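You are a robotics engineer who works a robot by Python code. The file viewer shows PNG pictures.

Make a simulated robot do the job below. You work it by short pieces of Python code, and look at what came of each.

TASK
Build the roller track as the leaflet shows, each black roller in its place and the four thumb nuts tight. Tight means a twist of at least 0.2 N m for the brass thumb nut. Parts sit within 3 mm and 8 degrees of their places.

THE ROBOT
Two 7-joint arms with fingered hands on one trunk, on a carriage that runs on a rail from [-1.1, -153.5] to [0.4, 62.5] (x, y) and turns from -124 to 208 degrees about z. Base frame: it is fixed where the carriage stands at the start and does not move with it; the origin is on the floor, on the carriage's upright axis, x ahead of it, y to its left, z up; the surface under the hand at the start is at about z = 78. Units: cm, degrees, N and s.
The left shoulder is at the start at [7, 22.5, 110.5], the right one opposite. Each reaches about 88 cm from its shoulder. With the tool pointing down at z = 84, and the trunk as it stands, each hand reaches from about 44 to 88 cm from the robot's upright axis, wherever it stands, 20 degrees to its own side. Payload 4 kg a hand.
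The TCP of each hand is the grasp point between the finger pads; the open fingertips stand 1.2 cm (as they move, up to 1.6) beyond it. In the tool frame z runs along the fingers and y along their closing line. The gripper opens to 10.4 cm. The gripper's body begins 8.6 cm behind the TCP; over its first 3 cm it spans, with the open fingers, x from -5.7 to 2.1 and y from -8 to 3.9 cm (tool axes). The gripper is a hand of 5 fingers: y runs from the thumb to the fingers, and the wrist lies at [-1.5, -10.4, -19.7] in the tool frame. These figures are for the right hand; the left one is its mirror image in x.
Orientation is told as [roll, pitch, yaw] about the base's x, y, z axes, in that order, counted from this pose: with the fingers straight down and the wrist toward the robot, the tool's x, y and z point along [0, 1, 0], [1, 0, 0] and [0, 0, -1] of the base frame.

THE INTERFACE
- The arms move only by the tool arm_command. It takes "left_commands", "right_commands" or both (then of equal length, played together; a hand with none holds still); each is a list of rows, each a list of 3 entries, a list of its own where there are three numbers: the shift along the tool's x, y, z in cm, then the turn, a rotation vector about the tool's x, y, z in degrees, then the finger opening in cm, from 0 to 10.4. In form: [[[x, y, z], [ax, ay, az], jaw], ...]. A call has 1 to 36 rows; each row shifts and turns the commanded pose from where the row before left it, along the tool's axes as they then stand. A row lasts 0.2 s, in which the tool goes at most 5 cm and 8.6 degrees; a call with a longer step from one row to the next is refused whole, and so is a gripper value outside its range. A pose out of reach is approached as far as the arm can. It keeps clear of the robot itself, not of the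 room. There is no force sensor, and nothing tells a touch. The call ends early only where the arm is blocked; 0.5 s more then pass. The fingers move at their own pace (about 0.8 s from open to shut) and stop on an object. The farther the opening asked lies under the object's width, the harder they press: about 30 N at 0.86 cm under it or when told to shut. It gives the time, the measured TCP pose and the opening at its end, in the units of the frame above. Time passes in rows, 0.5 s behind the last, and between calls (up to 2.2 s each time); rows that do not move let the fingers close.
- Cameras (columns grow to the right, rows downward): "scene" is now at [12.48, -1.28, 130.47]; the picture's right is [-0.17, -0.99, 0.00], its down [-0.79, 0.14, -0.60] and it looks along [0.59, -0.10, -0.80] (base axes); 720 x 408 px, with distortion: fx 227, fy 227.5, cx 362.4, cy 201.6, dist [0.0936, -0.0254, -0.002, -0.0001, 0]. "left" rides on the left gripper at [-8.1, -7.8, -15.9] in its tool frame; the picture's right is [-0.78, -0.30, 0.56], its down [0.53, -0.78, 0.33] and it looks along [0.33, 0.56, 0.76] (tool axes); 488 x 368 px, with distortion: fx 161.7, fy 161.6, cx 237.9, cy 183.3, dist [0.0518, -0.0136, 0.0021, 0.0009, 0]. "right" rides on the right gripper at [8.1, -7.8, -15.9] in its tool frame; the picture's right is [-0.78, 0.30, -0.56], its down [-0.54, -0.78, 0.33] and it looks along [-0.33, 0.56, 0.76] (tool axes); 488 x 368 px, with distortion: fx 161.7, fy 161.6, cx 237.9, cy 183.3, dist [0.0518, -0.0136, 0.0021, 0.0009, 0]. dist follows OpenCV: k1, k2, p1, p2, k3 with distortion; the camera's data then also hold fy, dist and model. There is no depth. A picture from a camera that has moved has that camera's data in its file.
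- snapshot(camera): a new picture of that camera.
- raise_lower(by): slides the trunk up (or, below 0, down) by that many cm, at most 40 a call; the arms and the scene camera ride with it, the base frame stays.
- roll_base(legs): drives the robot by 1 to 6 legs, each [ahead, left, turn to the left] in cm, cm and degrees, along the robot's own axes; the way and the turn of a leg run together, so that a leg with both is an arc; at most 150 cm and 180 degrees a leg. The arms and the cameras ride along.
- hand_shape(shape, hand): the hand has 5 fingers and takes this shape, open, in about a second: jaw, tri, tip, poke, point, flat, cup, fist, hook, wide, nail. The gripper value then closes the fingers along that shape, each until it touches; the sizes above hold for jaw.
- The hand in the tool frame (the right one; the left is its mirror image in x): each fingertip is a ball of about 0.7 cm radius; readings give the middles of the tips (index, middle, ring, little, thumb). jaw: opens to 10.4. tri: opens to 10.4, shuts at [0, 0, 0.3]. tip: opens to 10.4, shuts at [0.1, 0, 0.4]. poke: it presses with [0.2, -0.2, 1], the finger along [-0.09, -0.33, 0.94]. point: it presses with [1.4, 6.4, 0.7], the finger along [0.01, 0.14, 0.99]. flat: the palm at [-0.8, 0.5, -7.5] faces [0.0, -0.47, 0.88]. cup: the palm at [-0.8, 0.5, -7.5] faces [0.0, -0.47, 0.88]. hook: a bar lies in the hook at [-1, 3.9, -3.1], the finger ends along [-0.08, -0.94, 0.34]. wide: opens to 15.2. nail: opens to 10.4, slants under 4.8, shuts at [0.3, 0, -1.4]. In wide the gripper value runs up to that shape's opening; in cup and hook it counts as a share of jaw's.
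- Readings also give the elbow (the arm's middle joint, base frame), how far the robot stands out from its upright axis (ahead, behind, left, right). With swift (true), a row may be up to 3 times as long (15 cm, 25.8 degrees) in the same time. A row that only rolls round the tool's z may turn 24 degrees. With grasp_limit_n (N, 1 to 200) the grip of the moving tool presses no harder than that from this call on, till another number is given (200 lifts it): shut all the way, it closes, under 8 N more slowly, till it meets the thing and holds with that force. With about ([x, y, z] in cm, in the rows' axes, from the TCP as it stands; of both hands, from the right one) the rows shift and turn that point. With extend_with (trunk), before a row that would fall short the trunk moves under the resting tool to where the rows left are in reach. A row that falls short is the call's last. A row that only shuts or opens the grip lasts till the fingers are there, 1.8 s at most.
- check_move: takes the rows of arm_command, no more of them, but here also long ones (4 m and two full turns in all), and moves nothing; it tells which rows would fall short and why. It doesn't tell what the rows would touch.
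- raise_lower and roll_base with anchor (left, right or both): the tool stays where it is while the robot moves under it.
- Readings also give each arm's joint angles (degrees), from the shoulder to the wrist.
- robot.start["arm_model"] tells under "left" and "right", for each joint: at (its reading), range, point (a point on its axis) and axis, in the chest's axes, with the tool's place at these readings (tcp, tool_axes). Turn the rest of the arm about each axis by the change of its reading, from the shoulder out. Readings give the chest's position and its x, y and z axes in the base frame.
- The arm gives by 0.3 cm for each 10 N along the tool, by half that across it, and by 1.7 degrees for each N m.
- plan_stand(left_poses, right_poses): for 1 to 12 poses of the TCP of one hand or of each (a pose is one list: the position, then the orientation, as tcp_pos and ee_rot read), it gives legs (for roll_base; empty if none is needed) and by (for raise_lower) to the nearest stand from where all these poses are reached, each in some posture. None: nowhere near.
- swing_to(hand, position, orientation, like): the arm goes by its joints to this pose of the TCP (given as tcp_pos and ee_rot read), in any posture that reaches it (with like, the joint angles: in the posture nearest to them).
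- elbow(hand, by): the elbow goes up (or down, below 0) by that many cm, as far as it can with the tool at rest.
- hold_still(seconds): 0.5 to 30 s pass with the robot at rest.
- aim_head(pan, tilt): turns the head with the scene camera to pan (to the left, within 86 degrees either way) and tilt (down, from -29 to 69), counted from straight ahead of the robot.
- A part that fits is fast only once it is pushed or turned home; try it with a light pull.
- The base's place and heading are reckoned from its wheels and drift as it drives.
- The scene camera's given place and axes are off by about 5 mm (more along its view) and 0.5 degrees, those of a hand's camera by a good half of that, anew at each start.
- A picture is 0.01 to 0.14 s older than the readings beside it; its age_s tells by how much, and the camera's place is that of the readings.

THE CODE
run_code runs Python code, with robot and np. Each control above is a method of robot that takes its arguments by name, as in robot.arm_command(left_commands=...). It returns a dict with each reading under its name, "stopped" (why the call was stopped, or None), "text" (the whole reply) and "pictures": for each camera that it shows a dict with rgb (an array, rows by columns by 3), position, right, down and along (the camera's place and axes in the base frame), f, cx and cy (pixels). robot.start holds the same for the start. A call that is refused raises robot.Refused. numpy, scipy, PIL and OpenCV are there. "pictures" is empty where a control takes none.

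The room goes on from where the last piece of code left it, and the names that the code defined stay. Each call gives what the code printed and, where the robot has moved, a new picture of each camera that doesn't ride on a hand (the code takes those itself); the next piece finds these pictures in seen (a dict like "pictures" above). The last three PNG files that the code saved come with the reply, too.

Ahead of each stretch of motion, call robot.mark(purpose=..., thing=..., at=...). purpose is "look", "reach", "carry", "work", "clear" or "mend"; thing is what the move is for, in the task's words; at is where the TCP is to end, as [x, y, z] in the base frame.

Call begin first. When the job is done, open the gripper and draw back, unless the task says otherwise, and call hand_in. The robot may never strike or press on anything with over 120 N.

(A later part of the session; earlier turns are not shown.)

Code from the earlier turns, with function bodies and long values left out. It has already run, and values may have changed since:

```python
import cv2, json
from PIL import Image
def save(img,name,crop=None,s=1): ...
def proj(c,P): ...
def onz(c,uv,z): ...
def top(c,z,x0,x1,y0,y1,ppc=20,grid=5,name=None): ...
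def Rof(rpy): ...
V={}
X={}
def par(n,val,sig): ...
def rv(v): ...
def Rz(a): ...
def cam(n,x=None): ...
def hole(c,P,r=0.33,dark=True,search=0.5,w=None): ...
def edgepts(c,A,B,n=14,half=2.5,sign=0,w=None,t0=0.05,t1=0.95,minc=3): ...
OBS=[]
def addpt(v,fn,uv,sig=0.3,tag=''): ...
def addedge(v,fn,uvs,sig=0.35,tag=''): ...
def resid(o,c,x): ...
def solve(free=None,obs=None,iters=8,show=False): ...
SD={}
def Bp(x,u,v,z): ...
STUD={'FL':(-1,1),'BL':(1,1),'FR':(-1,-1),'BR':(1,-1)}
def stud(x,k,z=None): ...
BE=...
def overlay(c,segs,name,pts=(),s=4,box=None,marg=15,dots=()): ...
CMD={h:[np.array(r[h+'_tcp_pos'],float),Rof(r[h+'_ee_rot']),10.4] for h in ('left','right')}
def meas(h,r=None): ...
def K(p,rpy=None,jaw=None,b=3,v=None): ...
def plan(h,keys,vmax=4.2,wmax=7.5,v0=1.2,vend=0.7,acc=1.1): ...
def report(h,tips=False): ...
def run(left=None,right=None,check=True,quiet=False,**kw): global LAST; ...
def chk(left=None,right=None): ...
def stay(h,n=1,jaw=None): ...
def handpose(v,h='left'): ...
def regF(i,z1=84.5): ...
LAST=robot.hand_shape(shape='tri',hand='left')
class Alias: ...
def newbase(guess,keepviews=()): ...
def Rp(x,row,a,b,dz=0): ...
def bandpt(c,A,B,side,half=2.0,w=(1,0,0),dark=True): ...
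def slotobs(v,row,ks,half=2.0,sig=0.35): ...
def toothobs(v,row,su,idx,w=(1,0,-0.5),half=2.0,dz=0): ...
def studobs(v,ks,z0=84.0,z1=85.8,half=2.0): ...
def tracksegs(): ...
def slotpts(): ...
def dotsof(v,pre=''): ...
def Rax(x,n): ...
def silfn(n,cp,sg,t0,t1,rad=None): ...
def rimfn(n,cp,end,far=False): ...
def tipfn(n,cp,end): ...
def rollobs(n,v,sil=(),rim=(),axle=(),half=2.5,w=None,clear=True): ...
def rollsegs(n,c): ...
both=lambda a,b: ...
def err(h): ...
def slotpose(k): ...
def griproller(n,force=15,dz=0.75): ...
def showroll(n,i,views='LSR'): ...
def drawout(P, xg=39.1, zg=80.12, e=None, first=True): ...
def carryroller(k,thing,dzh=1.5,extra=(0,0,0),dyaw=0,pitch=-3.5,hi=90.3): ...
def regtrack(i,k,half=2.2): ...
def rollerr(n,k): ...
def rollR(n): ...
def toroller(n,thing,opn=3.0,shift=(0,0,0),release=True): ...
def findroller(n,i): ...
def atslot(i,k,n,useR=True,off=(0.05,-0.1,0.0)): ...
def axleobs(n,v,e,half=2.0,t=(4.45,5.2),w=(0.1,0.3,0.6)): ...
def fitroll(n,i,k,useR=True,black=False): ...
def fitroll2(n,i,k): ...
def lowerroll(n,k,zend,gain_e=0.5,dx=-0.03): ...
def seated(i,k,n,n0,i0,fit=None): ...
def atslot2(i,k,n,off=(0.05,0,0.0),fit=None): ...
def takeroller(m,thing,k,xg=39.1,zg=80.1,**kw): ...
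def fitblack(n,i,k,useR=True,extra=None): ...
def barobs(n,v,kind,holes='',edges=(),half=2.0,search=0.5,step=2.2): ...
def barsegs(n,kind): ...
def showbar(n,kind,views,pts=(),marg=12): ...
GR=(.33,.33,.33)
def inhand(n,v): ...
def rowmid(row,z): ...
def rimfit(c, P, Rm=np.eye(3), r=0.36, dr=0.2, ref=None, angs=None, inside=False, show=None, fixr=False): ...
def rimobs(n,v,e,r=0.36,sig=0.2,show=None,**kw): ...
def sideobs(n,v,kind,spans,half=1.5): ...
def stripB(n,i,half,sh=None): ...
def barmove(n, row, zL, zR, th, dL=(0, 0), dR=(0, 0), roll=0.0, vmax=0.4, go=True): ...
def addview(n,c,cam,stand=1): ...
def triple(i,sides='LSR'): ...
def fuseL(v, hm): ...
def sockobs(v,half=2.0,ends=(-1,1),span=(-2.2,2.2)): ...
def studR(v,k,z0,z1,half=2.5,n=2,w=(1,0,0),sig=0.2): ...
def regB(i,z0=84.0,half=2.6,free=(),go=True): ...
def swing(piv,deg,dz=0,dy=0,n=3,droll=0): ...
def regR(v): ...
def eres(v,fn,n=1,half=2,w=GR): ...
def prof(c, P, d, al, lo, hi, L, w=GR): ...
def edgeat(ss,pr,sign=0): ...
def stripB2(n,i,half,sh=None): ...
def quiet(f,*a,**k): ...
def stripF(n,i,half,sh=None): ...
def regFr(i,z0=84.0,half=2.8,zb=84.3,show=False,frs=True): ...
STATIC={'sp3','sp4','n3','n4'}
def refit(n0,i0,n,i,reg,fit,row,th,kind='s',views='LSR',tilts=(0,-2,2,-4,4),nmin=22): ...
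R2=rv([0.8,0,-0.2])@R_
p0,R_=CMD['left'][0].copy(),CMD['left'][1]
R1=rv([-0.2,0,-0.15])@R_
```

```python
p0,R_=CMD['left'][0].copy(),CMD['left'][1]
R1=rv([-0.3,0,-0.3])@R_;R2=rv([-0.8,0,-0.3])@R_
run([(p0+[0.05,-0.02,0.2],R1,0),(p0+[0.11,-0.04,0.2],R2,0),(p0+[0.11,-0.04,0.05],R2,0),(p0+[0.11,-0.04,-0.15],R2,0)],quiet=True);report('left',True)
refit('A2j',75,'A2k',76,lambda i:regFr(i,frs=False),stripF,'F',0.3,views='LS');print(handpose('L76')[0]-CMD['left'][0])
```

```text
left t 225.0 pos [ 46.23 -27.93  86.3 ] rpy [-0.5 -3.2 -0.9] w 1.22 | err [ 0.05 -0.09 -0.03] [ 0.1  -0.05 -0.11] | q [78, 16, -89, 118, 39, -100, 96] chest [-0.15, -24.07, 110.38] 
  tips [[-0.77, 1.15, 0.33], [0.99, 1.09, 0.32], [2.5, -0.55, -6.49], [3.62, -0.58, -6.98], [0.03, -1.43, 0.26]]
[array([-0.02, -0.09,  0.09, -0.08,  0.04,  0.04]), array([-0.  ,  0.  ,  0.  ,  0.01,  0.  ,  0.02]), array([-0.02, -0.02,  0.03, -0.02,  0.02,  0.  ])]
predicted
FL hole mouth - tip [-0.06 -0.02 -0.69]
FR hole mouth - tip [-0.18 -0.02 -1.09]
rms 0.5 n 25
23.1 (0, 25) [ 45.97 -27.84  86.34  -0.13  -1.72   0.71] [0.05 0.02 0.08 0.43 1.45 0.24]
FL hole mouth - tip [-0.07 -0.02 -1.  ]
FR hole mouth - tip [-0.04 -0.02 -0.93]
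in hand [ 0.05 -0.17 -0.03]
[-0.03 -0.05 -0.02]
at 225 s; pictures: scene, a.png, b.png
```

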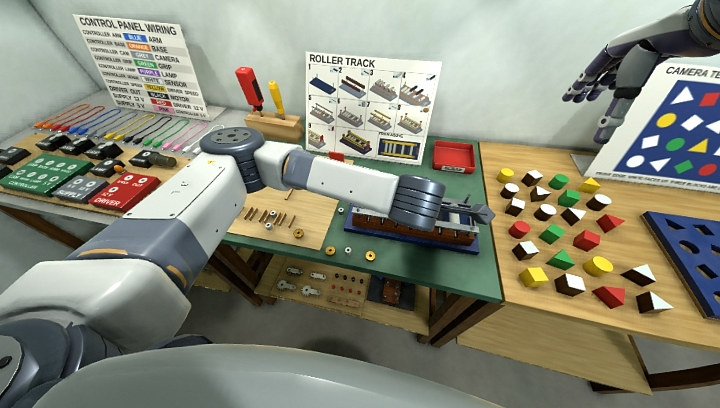

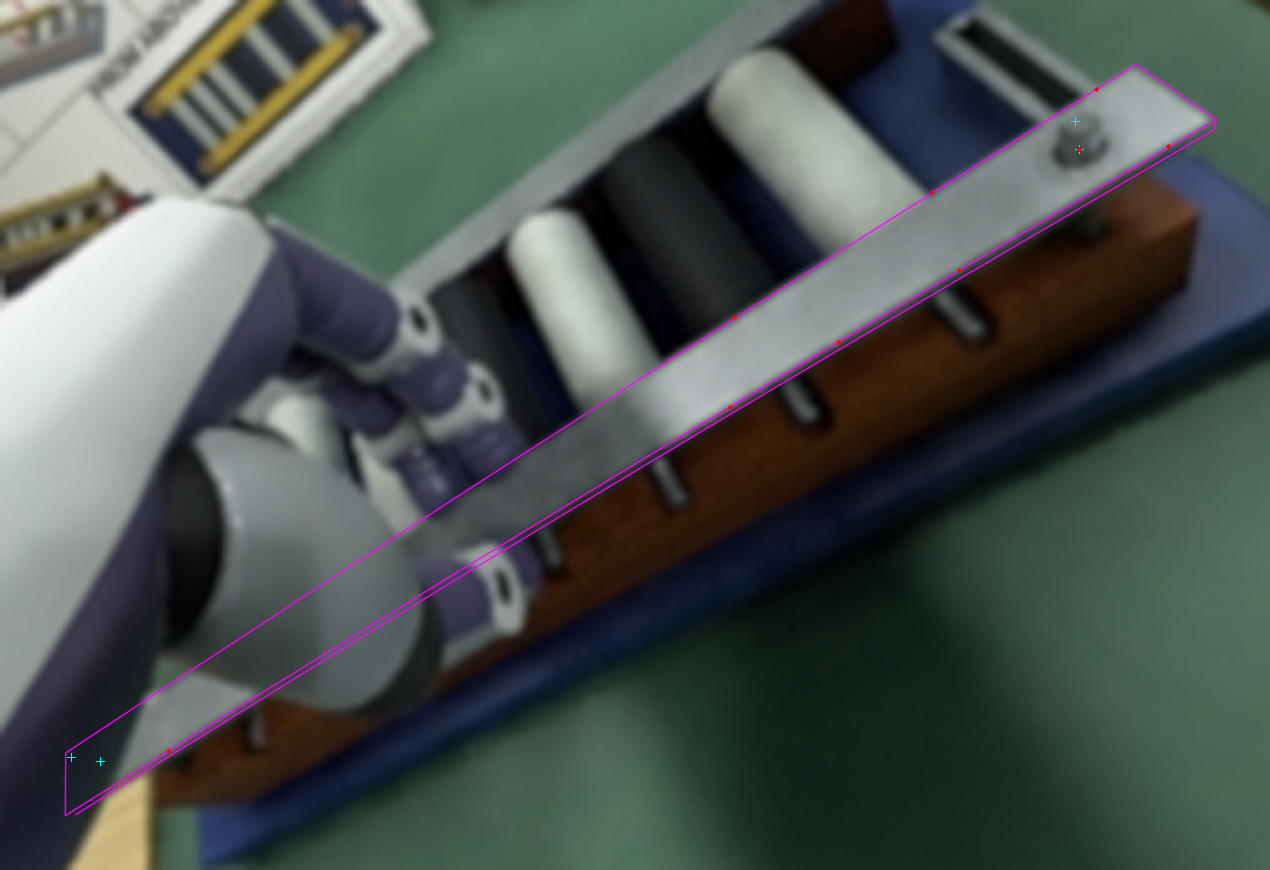

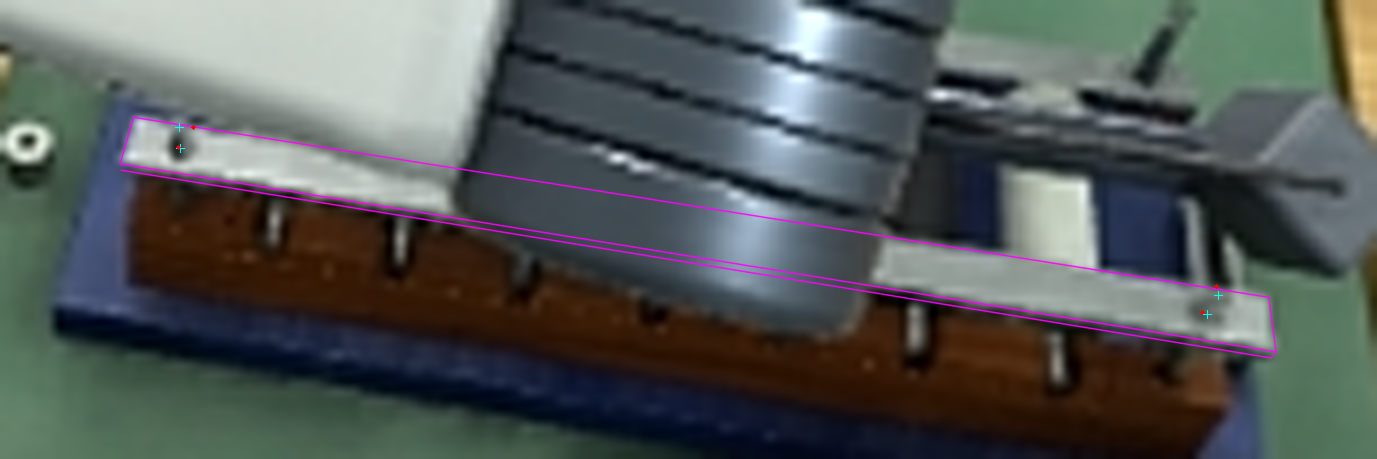

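```python
p0,R_=CMD['left'][0].copy(),CMD['left'][1]
ps=plan('left',[K(p0+[0,0,-1.0])],vmax=0.4,v0=0.25,vend=0.3)
run(ps,quiet=True);report('left',True)
assert err('left')[2]<0.3
robot.mark(purpose='clear',thing='second steel strip',at=[46.1,-27.8,88.0])
run(stay('left',1,2.1),quiet=True)
triple(77);n='A2s'
par(n,np.r_[rowmid('F',83.85),0,0,X['base'][2]],1)
showbar(n,'s',['L77','S77'],[stud(X,'F'+k,87.15) for k in 'LR'])
OBS[:]=[o for o in OBS if not(o[0][1:].isdigit() and 70<=int(o[0][1:])<=77)]
a=top(cam('L53'),79.96,38,48,5,14,ppc=70,grid=1);b=top(cam('L53'),80.3,38,48,5,14,ppc=70,grid=1)
Image.fromarray(np.hstack([a,b])).save('c.png')
```

```text
left t 226.0 pos [ 46.22 -27.97  85.31] rpy [-0.6 -3.3 -0.9] w 1.22 | err [ 0.04 -0.13 -0.02] [-0.   -0.15 -0.11] | q [78, 16, -90, 118, 38, -98, 97] chest [-0.09, -24.28, 110.6] 
  tips [[-0.77, 1.15, 0.33], [0.99, 1.09, 0.32], [2.5, -0.55, -6.49], [3.62, -0.58, -6.98], [0.03, -1.43, 0.26]]
at 227 s; pictures: scene, a.png, b.png, c.png
```

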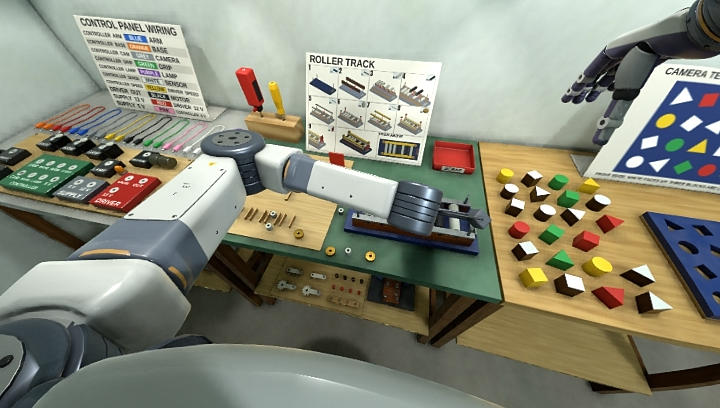

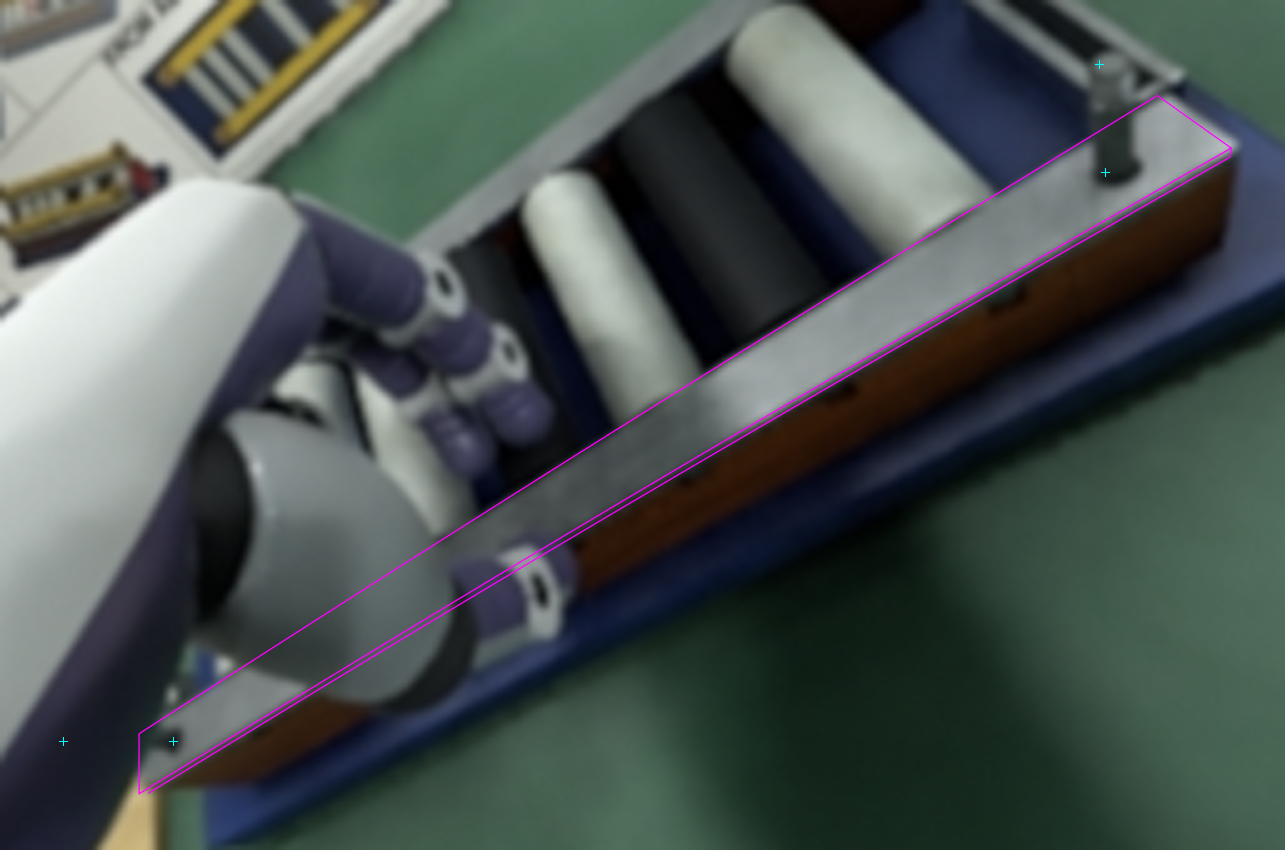

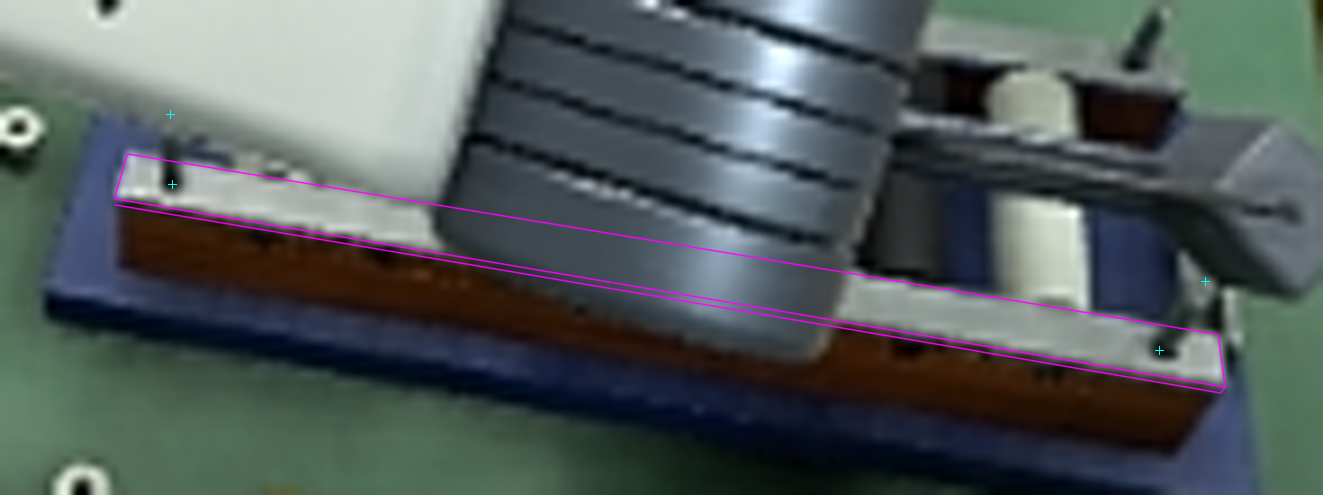

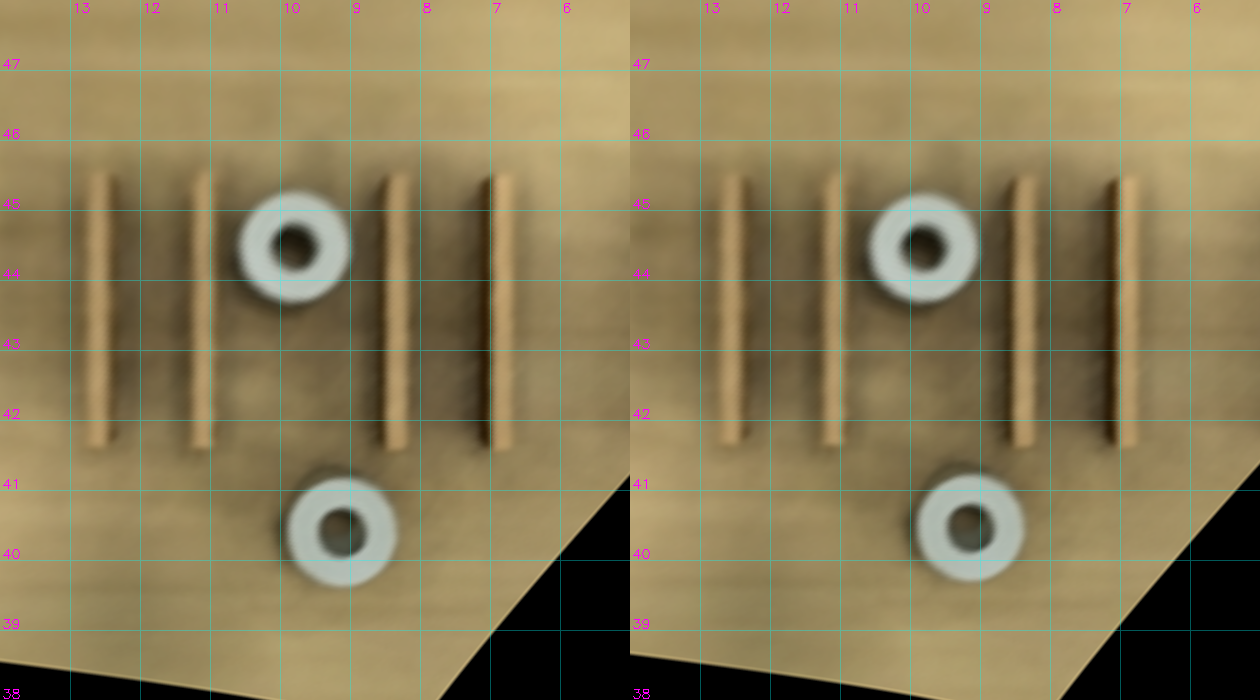

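```python
p0=CMD['left'][0].copy();P=X['sp3']
T=np.array([P[0]+0.1,P[1],81.9])-np.array([0.1,-0.1,-0.15])
ps=plan('left',[K(p0+[0,0,1.8],b=0.5,v=1.5),K([p0[0]+0.5,p0[1]+1,90],b=2),K([T[0],T[1],89.7],[0.2,-1.5,-5],2.4,b=2.5),K(T)],v0=0.7)
assert 'every row is in reach' in chk(ps)
robot.mark(purpose='reach',thing='first white spacer',at=[50.0,-8.3,79.5])
run(ps);report('left',True)
triple(78)
save(V['L78']['c']['rgb'],'a.png',s=3)
a=top(cam('L78'),79.75,47,53,-11,-5,ppc=100,grid=1);b=top(cam('S78'),79.75,47,53,-11,-5,ppc=100,grid=1)
Image.fromarray(np.hstack([a,b])).save('b.png')
```

```text
11 rows: every row is in reach
left fingertips at the last pose, as now bent (base frame): [[51.7, -9.3, 81.6], [51.9, -7.5, 81.7], [49.4, -5.7, 87.9], [49.4, -4.5, 88.5], [48.2, -8.1, 81.6]]
left t 230.0 pos [50.18 -8.04 82.13] rpy [-0.1 -1.5 -5. ] w 2.54 | err [0.21 0.14 0.08] [-0.3   0.03 -0.01] | q [72, 53, -87, 125, 38, -74, 74] chest [-0.06, -24.25, 110.31] 
left t 230.0 pos [50.18 -8.04 82.13] rpy [-0.1 -1.5 -5. ] w 2.54 | err [0.21 0.14 0.08] [-0.3   0.03 -0.01] | q [72, 53, -87, 125, 38, -74, 74] chest [-0.06, -24.25, 110.31] 
  tips [[-0.89, 1.9, 0.39], [0.88, 1.93, 0.29], [2.51, -0.73, -5.45], [3.61, -0.84, -6.2], [-0.03, -1.97, 0.35]]
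at 230 s; pictures: scene, a.png, b.png
```

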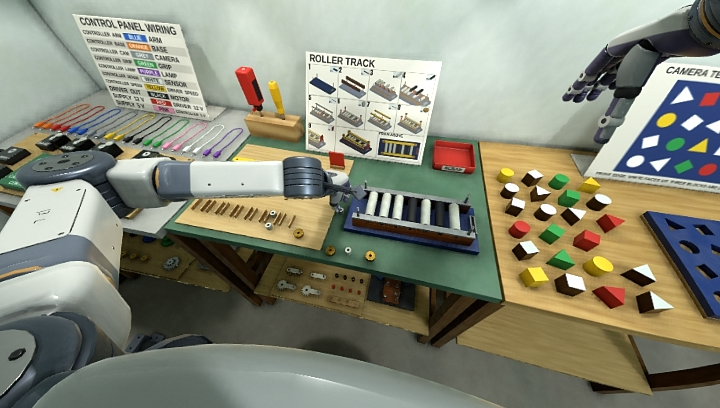

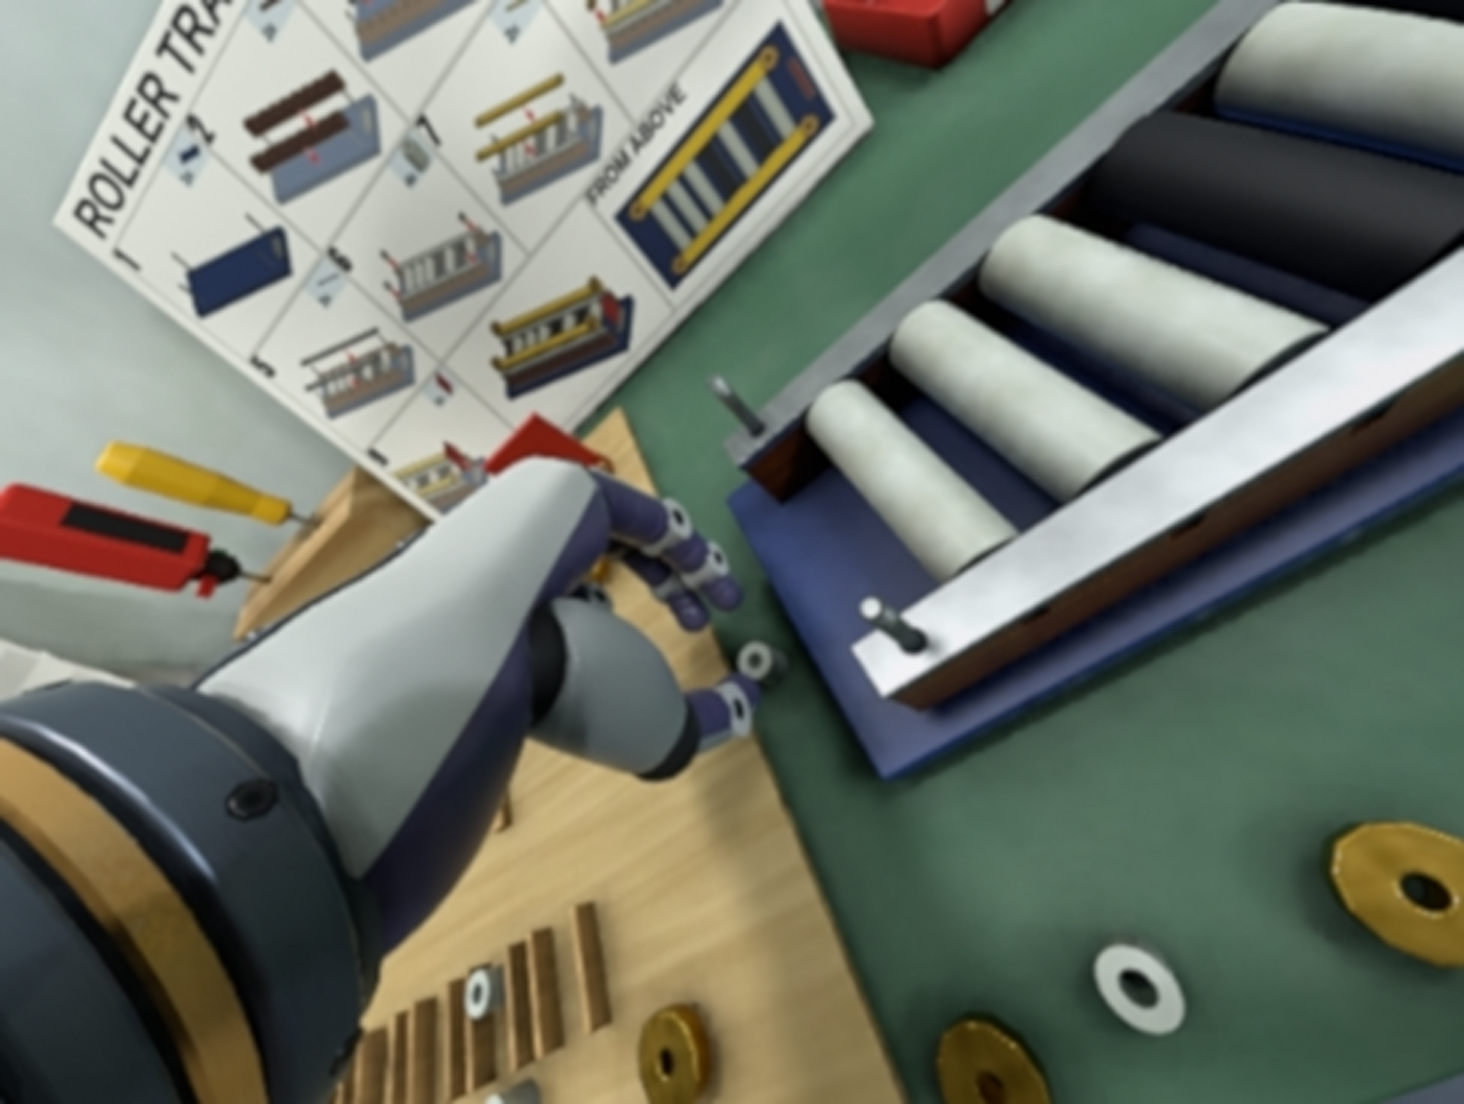

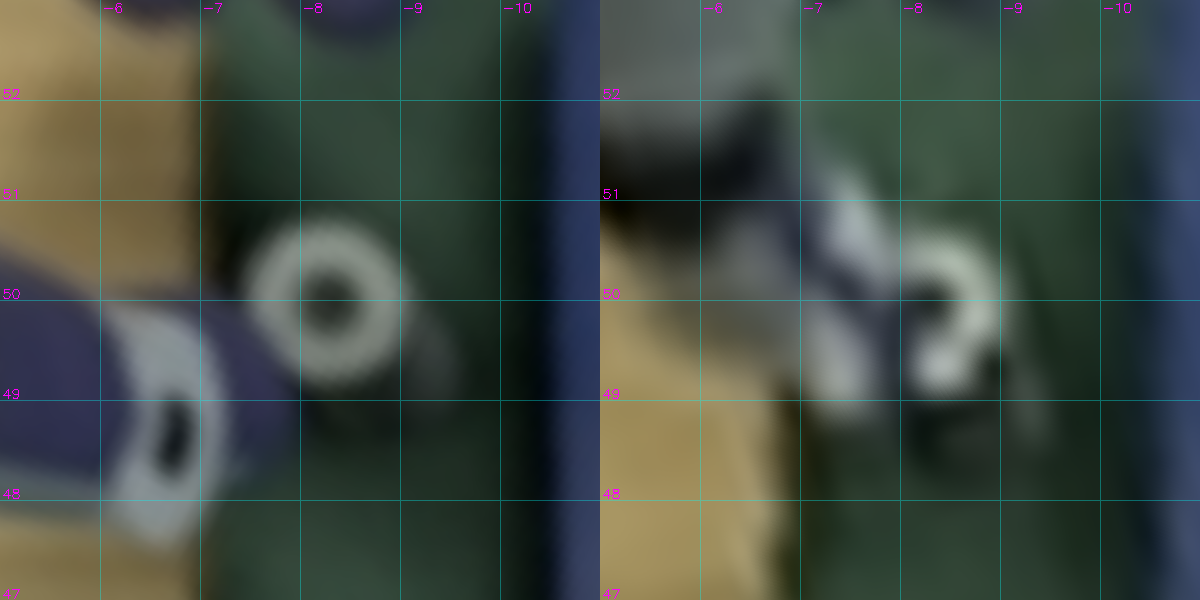

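```python
def pickround(P,zg,yaw,back=0.1,opn=None,lim=10,pitch=-1.5,e0=(0.12,-0.08,-0.15),v=None,wmin=0.7,wmax=2.0):
    eh=(handpose(v)[0]-CMD['left'][0]) if v else err('left');e=0.5*eh+0.5*np.array(e0);print('e',eh)
    u=Rz(yaw)[:,0];G=np.array([P[0],P[1],zg])-back*u-e;Rg=rv([0.25,0.1,0.15])@Rof([0,pitch,yaw])
    run(plan('left',[K(G+[0,0,1.5],Rg,opn,b=0.5),K(G)],vmax=1.0,vend=0.4),quiet=True);report('left')
    assert abs(meas('left')[0][2]-zg)<0.27
    run(stay('left',1,0.0),grasp_limit_n=lim,quiet=True);report('left',True)
    assert wmin<LAST['left_grip_width']<wmax
pickround([49.98,-8.29],79.5,-5,v='L78');ZG=meas('left')[0][2]
STATIC.discard('sp3')
robot.mark(purpose='carry',thing='first white spacer onto the back left stud',at=[55.9,-14.2,85.2])
p0=CMD['left'][0].copy()
run(plan('left',[K(p0+[0,0,3.0])],vmax=1.5,v0=0.5,acc=0.6),quiet=True);report('left',True)
triple(79)
save(V['L79']['c']['rgb'],'a.png',crop=[200,165,290,255],s=10)
save(V['L78']['c']['rgb'],'b.png',crop=[275,185,325,235],s=16)
```

```text
e [0.16 0.   0.1 ]
left t 231.1 pos [49.91 -8.19 79.47] rpy [-0.1 -1.5 -5. ] w 2.54 | err [ 0.17  0.05 -0.05] [-0.35 -0.09 -0.15] | q [70, 52, -90, 124, 34, -72, 76] chest [-0.14, -24.28, 110.43] 
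left t 232.5 pos [49.88 -8.16 79.5 ] rpy [-0.1 -1.5 -5. ] w 0.98 | err [ 0.14  0.08 -0.02] [-0.35 -0.09 -0.15] | q [70, 52, -90, 124, 34, -72, 76] chest [-0.14, -24.28, 110.43] 
  tips [[-0.88, 1.04, 0.42], [0.74, 1.01, 0.43], [2.49, -0.69, -5.69], [3.57, -0.78, -6.26], [0.05, -1.09, 0.2]]
left t 233.6 pos [49.83 -8.24 82.69] rpy [-0.1 -1.5 -5. ] w 0.91 | err [0.09 0.   0.17] [-0.35 -0.09 -0.15] | q [73, 53, -87, 126, 38, -74, 74] chest [-0.15, -24.27, 110.43] 
  tips [[-0.86, 1.02, 0.46], [0.89, 0.95, 0.31], [2.47, -0.58, -6.49], [3.61, -0.66, -7.08], [0.05, -1.09, 0.2]]
at 234 s; pictures: scene, a.png, b.png
```

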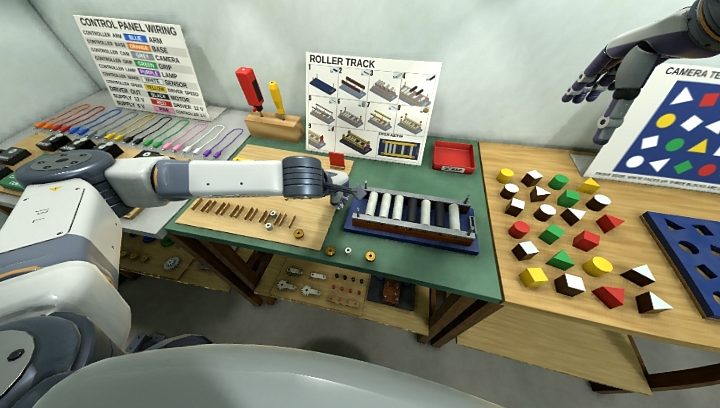

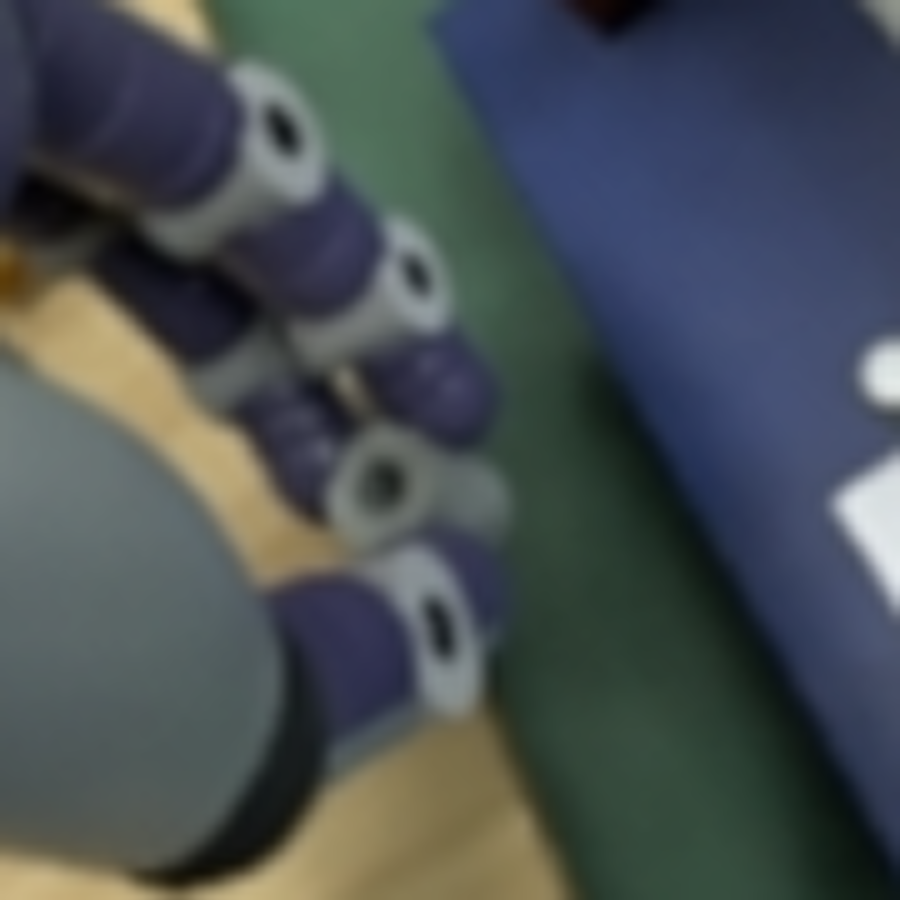

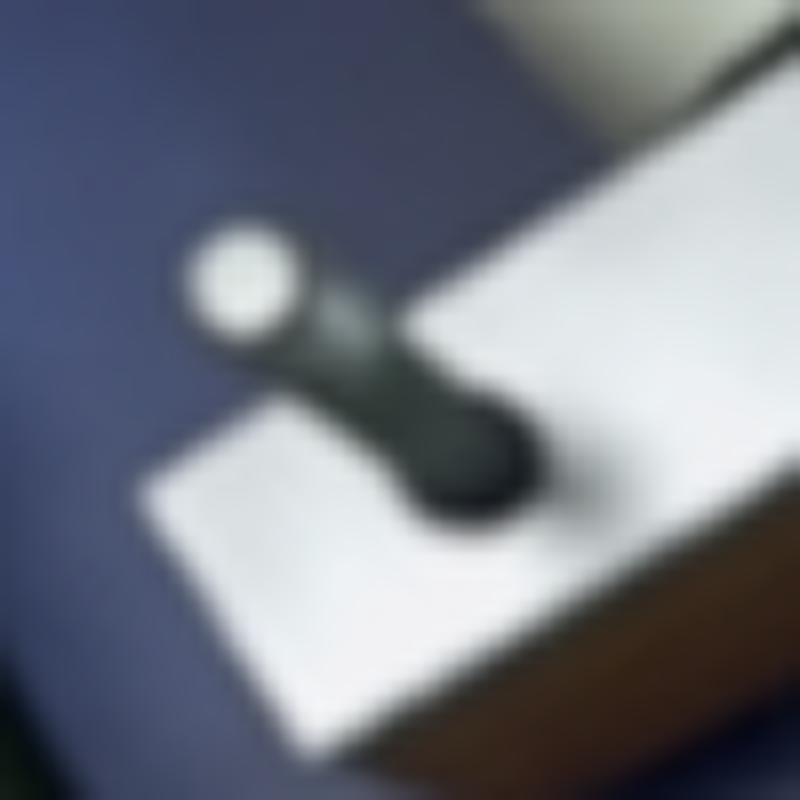

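```python
def inhand_round(v,dz,r=0.34,guess=(0,0.05)):
    p,R=handpose(v);c=cam(v);P=p+R@np.array([guess[0],guess[1],0])+[0,0,dz];sh=[]
    P=onz(c,hole(c,P,r=r,search=0.5),P[2]);C,rr,sd=rimfit(c,P,r=r,show=sh);print('hole r',round(rr,3),'sd',round(sd,3));return R.T@(C-p),sh[0]
t,im=inhand_round('L79',0.23);print(t);Image.fromarray(im).save('c.png')
SH=1.48
def tostud(k,t,yaw,zbot,h=SH,via=None,pitch=-1.5,e=(0.1,-0.15,0.0),hi=91.0):
    Rg=Rof([0,pitch,yaw]);ph=stud(X,k,zbot+h)-Rg@t-np.array(e);Rg=rv([0.25,0.1,0.15])@Rg
    p0=CMD['left'][0].copy();d=ph-p0;d[2]=0;L=np.linalg.norm(d)
    ks=[K(np.r_[(p0+d*min(0.15,1.5/L))[:2],hi],b=3)]+(via or [])+[K([ph[0],ph[1],hi+0.3],Rg,b=1.5),K(ph)]
    ps=plan('left',ks,vmax=3.8,v0=0.8,acc=0.8,vend=0.4);assert 'every row is in reach' in chk(ps);run(ps)
tostud('BL',t,-90,88.0);IHT=t
triple(80);p,R=handpose('L80');P=p+R@t
for v,nm in zip(('L80','S80','R80'),'abc'):
    overlay(cam(v),[(stud(X,'BL',83.85),stud(X,'BL',87.15))],nm+'.png',[P,P-[0,0,SH]],None,marg=60 if v[0]=='L' else 25)
```

```text
hole r 0.335 sd 0.027
[ 0.05  0.23 -0.23]
18 rows: every row is in reach
left fingertips at the last pose, as now bent (base frame): [[55.0, -14.9, 88.8], [56.7, -14.9, 88.9], [58.3, -13.2, 95.6], [59.4, -13.1, 96.1], [55.8, -12.8, 88.9]]
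left t 237.6 pos [ 55.59 -13.89  89.19] rpy [  0.1  -1.4 -90. ] w 0.74 | err [-0.12 -0.03 -0.06] [-0.15 -0.2  -0.15] | q [80, 40, -77, 88, 109, -68, -48] chest [-0.08, -24.23, 110.18]
at 238 s; pictures: scene, a.png, b.png, c.png
```

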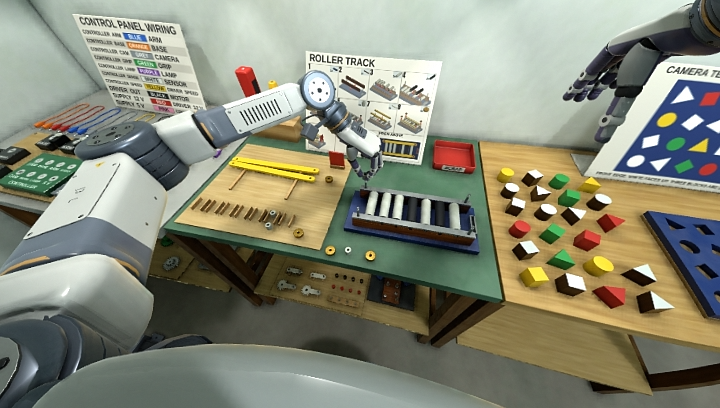

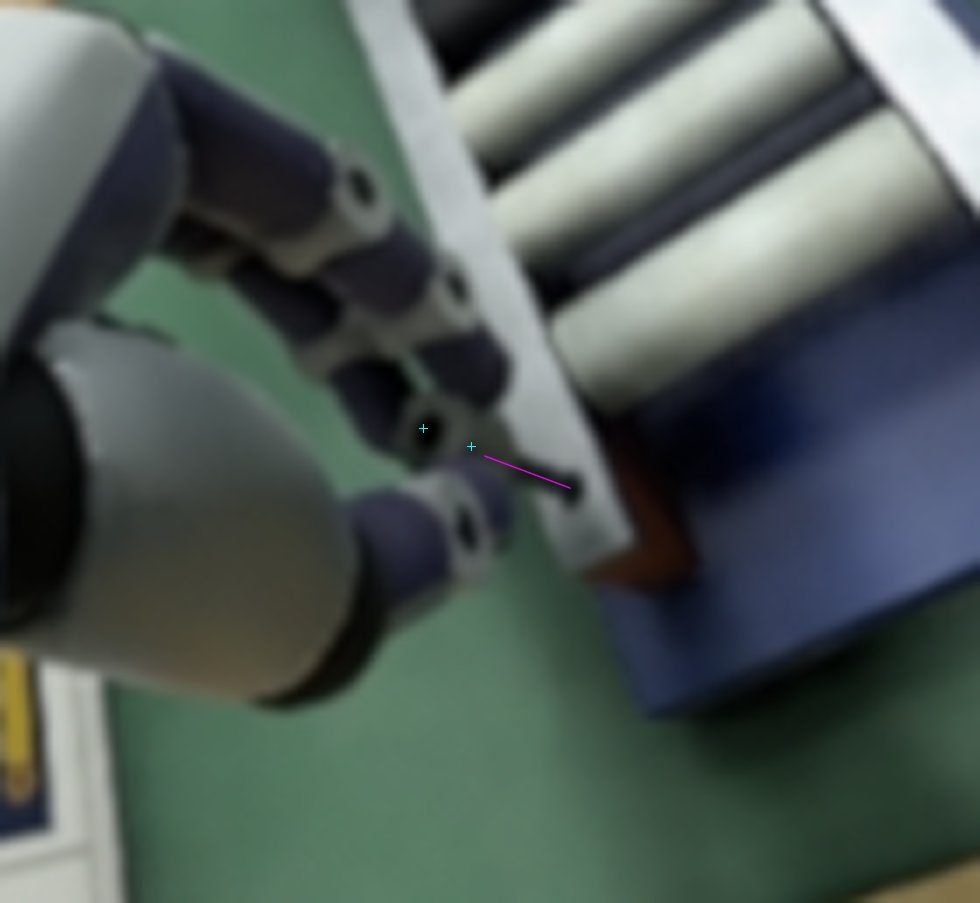

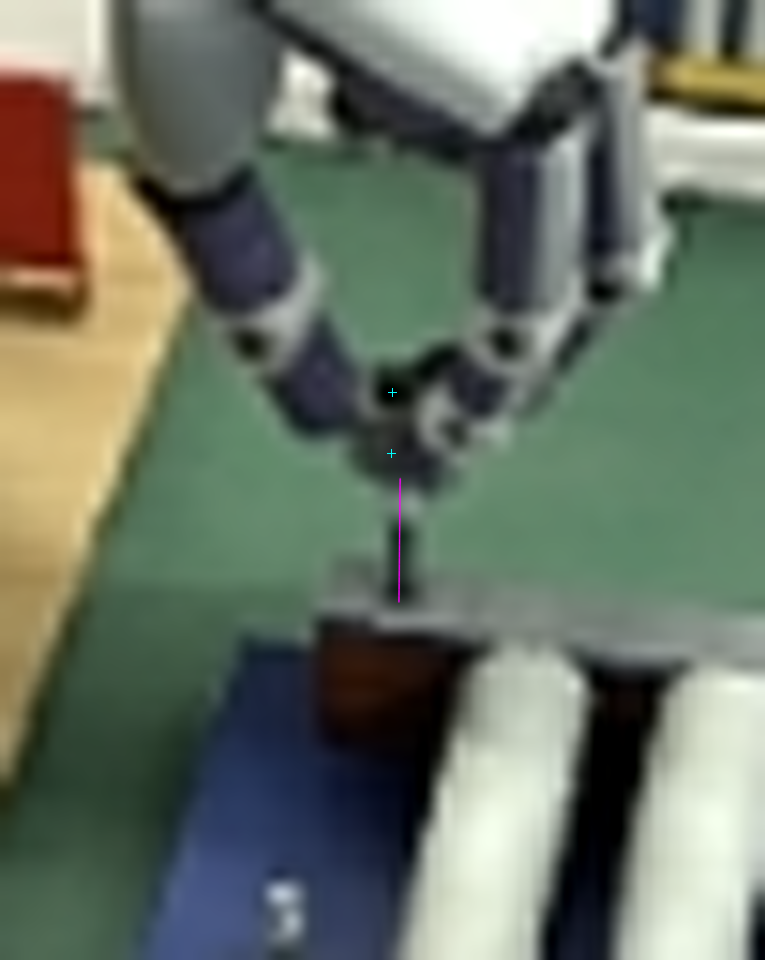

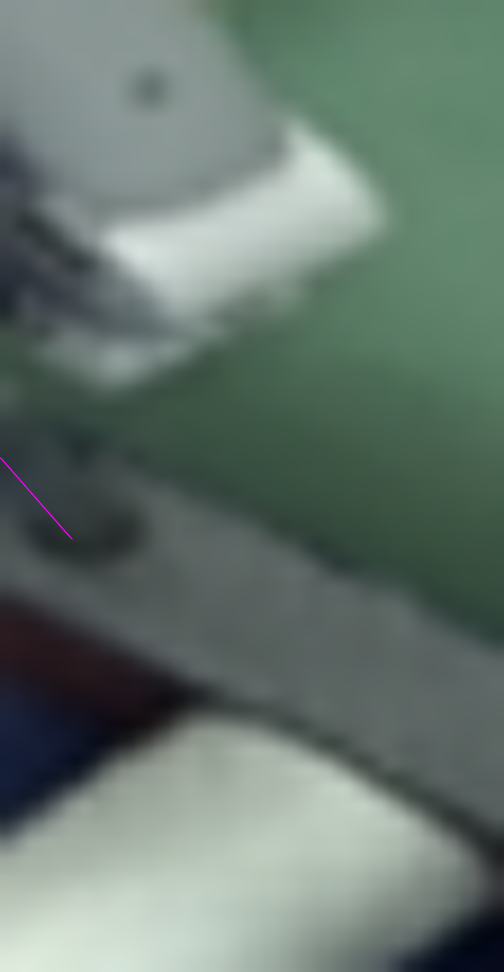

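```python
HANDPOLY=np.array([(0,368),(0,232),(64,224),(120,188),(170,148),(200,150),(230,162),(248,185),(256,200),(256,240),(232,262),(205,268),(178,252),(172,282),(132,322),(130,368)],np.float32)
BOXES=[((-5.85,-4.15),(-15,15),(80,83.85)),((4.15,5.85),(-15,15),(80,83.85)),((-4.1,4.1),(-11.9,11.9),(82,84.25))]
def tob(P): return Rz(X['base'][2]).T@(np.array(P)-[X['base'][0],X['base'][1],0])
def visible(c,P,camn,pad=3):
    uv=proj(c,P);H,W=c['rgb'].shape[:2]
    if (np.array(P)-c['position'])@c['along']<3 or not(8<uv[0]<W-8 and 8<uv[1]<H-8): return False
    if camn=='left' and cv2.pointPolygonTest(HANDPOLY,(float(uv[0]),float(uv[1])),True)>-pad: return False
    a=tob(P);d=tob(c['position'])-a
    for b in BOXES:
        t0,t1=0.25/np.linalg.norm(d),1
        for j in range(3):
            lo,hi=sorted(((b[j][0]-a[j])/(d[j]+1e-9),(b[j][1]-a[j])/(d[j]+1e-9)));t0=max(t0,lo);t1=min(t1,hi)
        if t0<t1: return False
    return True
par('z_sT',[83.86],0.1)
def trackfeats():
    F=[]
    for su in (-1,1):
        for e in (-1,1):
            for y in np.arange(-14,14.1,2.0):
                if e==-su and abs(y)<12.5: continue
                F.append(('e',(lambda su,e,y:lambda x:(Bp(x,su*x['W'][0]/2+e*0.8,y-0.7,x['z_sT'][0]),Bp(x,su*x['W'][0]/2+e*0.8,y+0.7,x['z_sT'][0])))(su,e,y),GR,0.6,'strip'))
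            F.append(('e',(lambda su,e:lambda x:(Bp(x,su*x['W'][0]/2-0.5,e*15.0,x['z_sT'][0]),Bp(x,su*x['W'][0]/2+0.5,e*15.0,x['z_sT'][0])))(su,e),GR,0.6,'stripend'))
    for nm,f in BE.items():
        N=12 if nm in('front','back') else 5
        for j in range(N):
            F.append(('b',(lambda f,a,b:lambda x:(lambda A,B:(A+(B-A)*a,A+(B-A)*b))(*f(x)))(f,(j+.2)/N,(j+.8)/N),(0,-0.6,1.0),0.6,nm))
    return F
TF=trackfeats()
def regauto(v,studs=(),z=(84.3,86.0),half=2.6,maxd=32,show=None,skip=()):
    camn=V[v]['cam']
    for hf in (half,1.5):
        OBS[:]=[o for o in OBS if not(o[0]==v and o[5].startswith('B_'))];c=cam(v)
        if camn!='scene':
            for kind,fn,w,sg,nm in TF:
                if nm in skip: continue
                A,B=fn(X)
                if camn=='left' and np.linalg.norm(A-c['position'])>maxd: continue
                if visible(c,A,camn) and visible(c,B,camn): addedge(v,fn,edgepts(c,A,B,n=1,half=hf,w=w,t0=0,t1=1,minc=6),sg,'B_'+nm)
            if all(visible(c,Bp(X,u,-15.9,81.6),camn) for u in (-2.7,0,2.7)): sockobs(v,hf)
        for k in STUD:
            if k in studs: studR(v,k,*z,half=hf,n=2,w=GR,sig=0.15)
            elif camn=='left' and k in FREE and all(visible(c,stud(X,k,zz),camn) for zz in (84.2,86.2)): studR(v,k,84.3,85.8,half=hf,n=2,w=GR,sig=0.4)
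        ob=[o for o in OBS if o[0]==v and o[5][:2]=='B_']
        if ob: quiet(solve,free=['v_'+v],obs=ob)
    if ob:
        r=np.concatenate([resid(o,cam(v),X)/o[4] for o in ob]);print(v,'reg n',len(r),'med',round(float(np.median(np.abs(r))),2),X['v_'+v],[(o[5],np.round(resid(o,cam(v),X),2).tolist()) for o in ob if o[5][2:] in studs])
    if show: overlay(cam(v),[f[1](X) for f in TF]+[(stud(X,k,83.85),stud(X,k,87.15)) for k in STUD],show,[],None,dots=dotsof(v,'B_'))
FREE=set(STUD)
def cylsegs(P,ax,r,h,rh=None,N=24):
    a=np.cross(ax,[0,1,0.]);a/=np.linalg.norm(a);b=np.cross(ax,a);T=np.linspace(0,2*np.pi,N+1);S=[]
    for Q,rr in ((P,r),(P-ax*h,r))+(((P,rh),) if rh else ()):
        C=[Q+rr*(np.cos(t)*a+np.sin(t)*b) for t in T];S+=list(zip(C[:-1],C[1:]))
    return S
def fitround(n,i,P0,k,rh=0.335,ro=0.78,h=SH,zs=0.1,views='LS',show=True,z=(84.2,85.6)):
    par(n,P0,[0.4,0.4,zs]);OBS[:]=[o for o in OBS if not o[5].startswith(n+'_')];fn=lambda x:x[n];sh=[]
    for s in views:
        v=s+str(i);c=cam(v);uv=hole(c,X[n],r=rh,search=0.45)
        if s=='L':
            C,rr,sd=rimfit(c,onz(c,uv,X[n][2]),r=rh,show=sh);print('rim r',round(rr,3),'sd',round(sd,3),'blob-rim px',uv-proj(c,C));uv=(proj(c,C)+uv)/2
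        addpt(v,fn,uv,0.2,n+'_hole')
    quiet(solve,free=[n]+['v_'+s+str(i) for s in views],obs=[o for o in OBS if o[0][1:]==str(i) and o[0][0] in views])
    d=X[n]-[0,0,h]-stud(X,k);print(k,'mouth - stud',d,'sd',SD[n],[np.round(resid(o,cam(o[0]),X),2) for o in OBS if o[5].startswith(n+'_')])
    if show:
        ims=[]
        for s in views:
            c=cam(s+str(i));uv=proj(c,X[n]-[0,0,1.5]);m=30 if s=='L' else 18
            ims.append(cv2.resize(overlay(c,cylsegs(X[n],np.array([0,0,1.]),ro,h,rh)+[(stud(X,k,83.85),stud(X,k,87.15))],None,[X[n]-[0,0,h]],s=12 if s=='L' else 20,box=[int(uv[0])-m,int(uv[1])-m,int(uv[0])+m,int(uv[1])+m],dots=dotsof(s+str(i),'B_'+k)),(720,720)))
        Image.fromarray(np.hstack(ims)).save('b.png')
    return d
regauto('L80',['BL'],(84.1,85.3),show='a.png');regauto('S80',['BL'],(84.3,86.0))
p,R=handpose('L80');d=fitround('C1',80,p+R@IHT,'BL');p,R=handpose('L80');print('in hand',R.T@(X['C1']-p),'exec err',p-CMD['left'][0])
c=cam('L79');p,R=handpose('L79');overlay(c,cylsegs(p+R@IHT,np.array([0,0,1.]),0.78,SH,0.335),'c.png',[],s=16,marg=12);
```

```text
L80 reg n 32 med 0.55 [ 0.07 -0.05 -0.05 -0.04 -0.    0.06] [('B_BL', [-0.04, 0.03])]
S80 reg n 2 med 0.03 [-0.    0.01 -0.    0.01  0.    0.01] [('B_BL', [0.0, 0.0])]
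rim r 0.3 sd 0.071 blob-rim px [-0.45  1.22]
BL mouth - stud [-0.12  0.16  0.87] sd [0.05 0.04 0.08] [array([-0.05, -0.06]), array([-0.16, -0.01])]
in hand [ 0.06  0.13 -0.11] exec err [-0.04 -0.09 -0.01]
at 238 s; pictures: a.png, b.png, c.png
```

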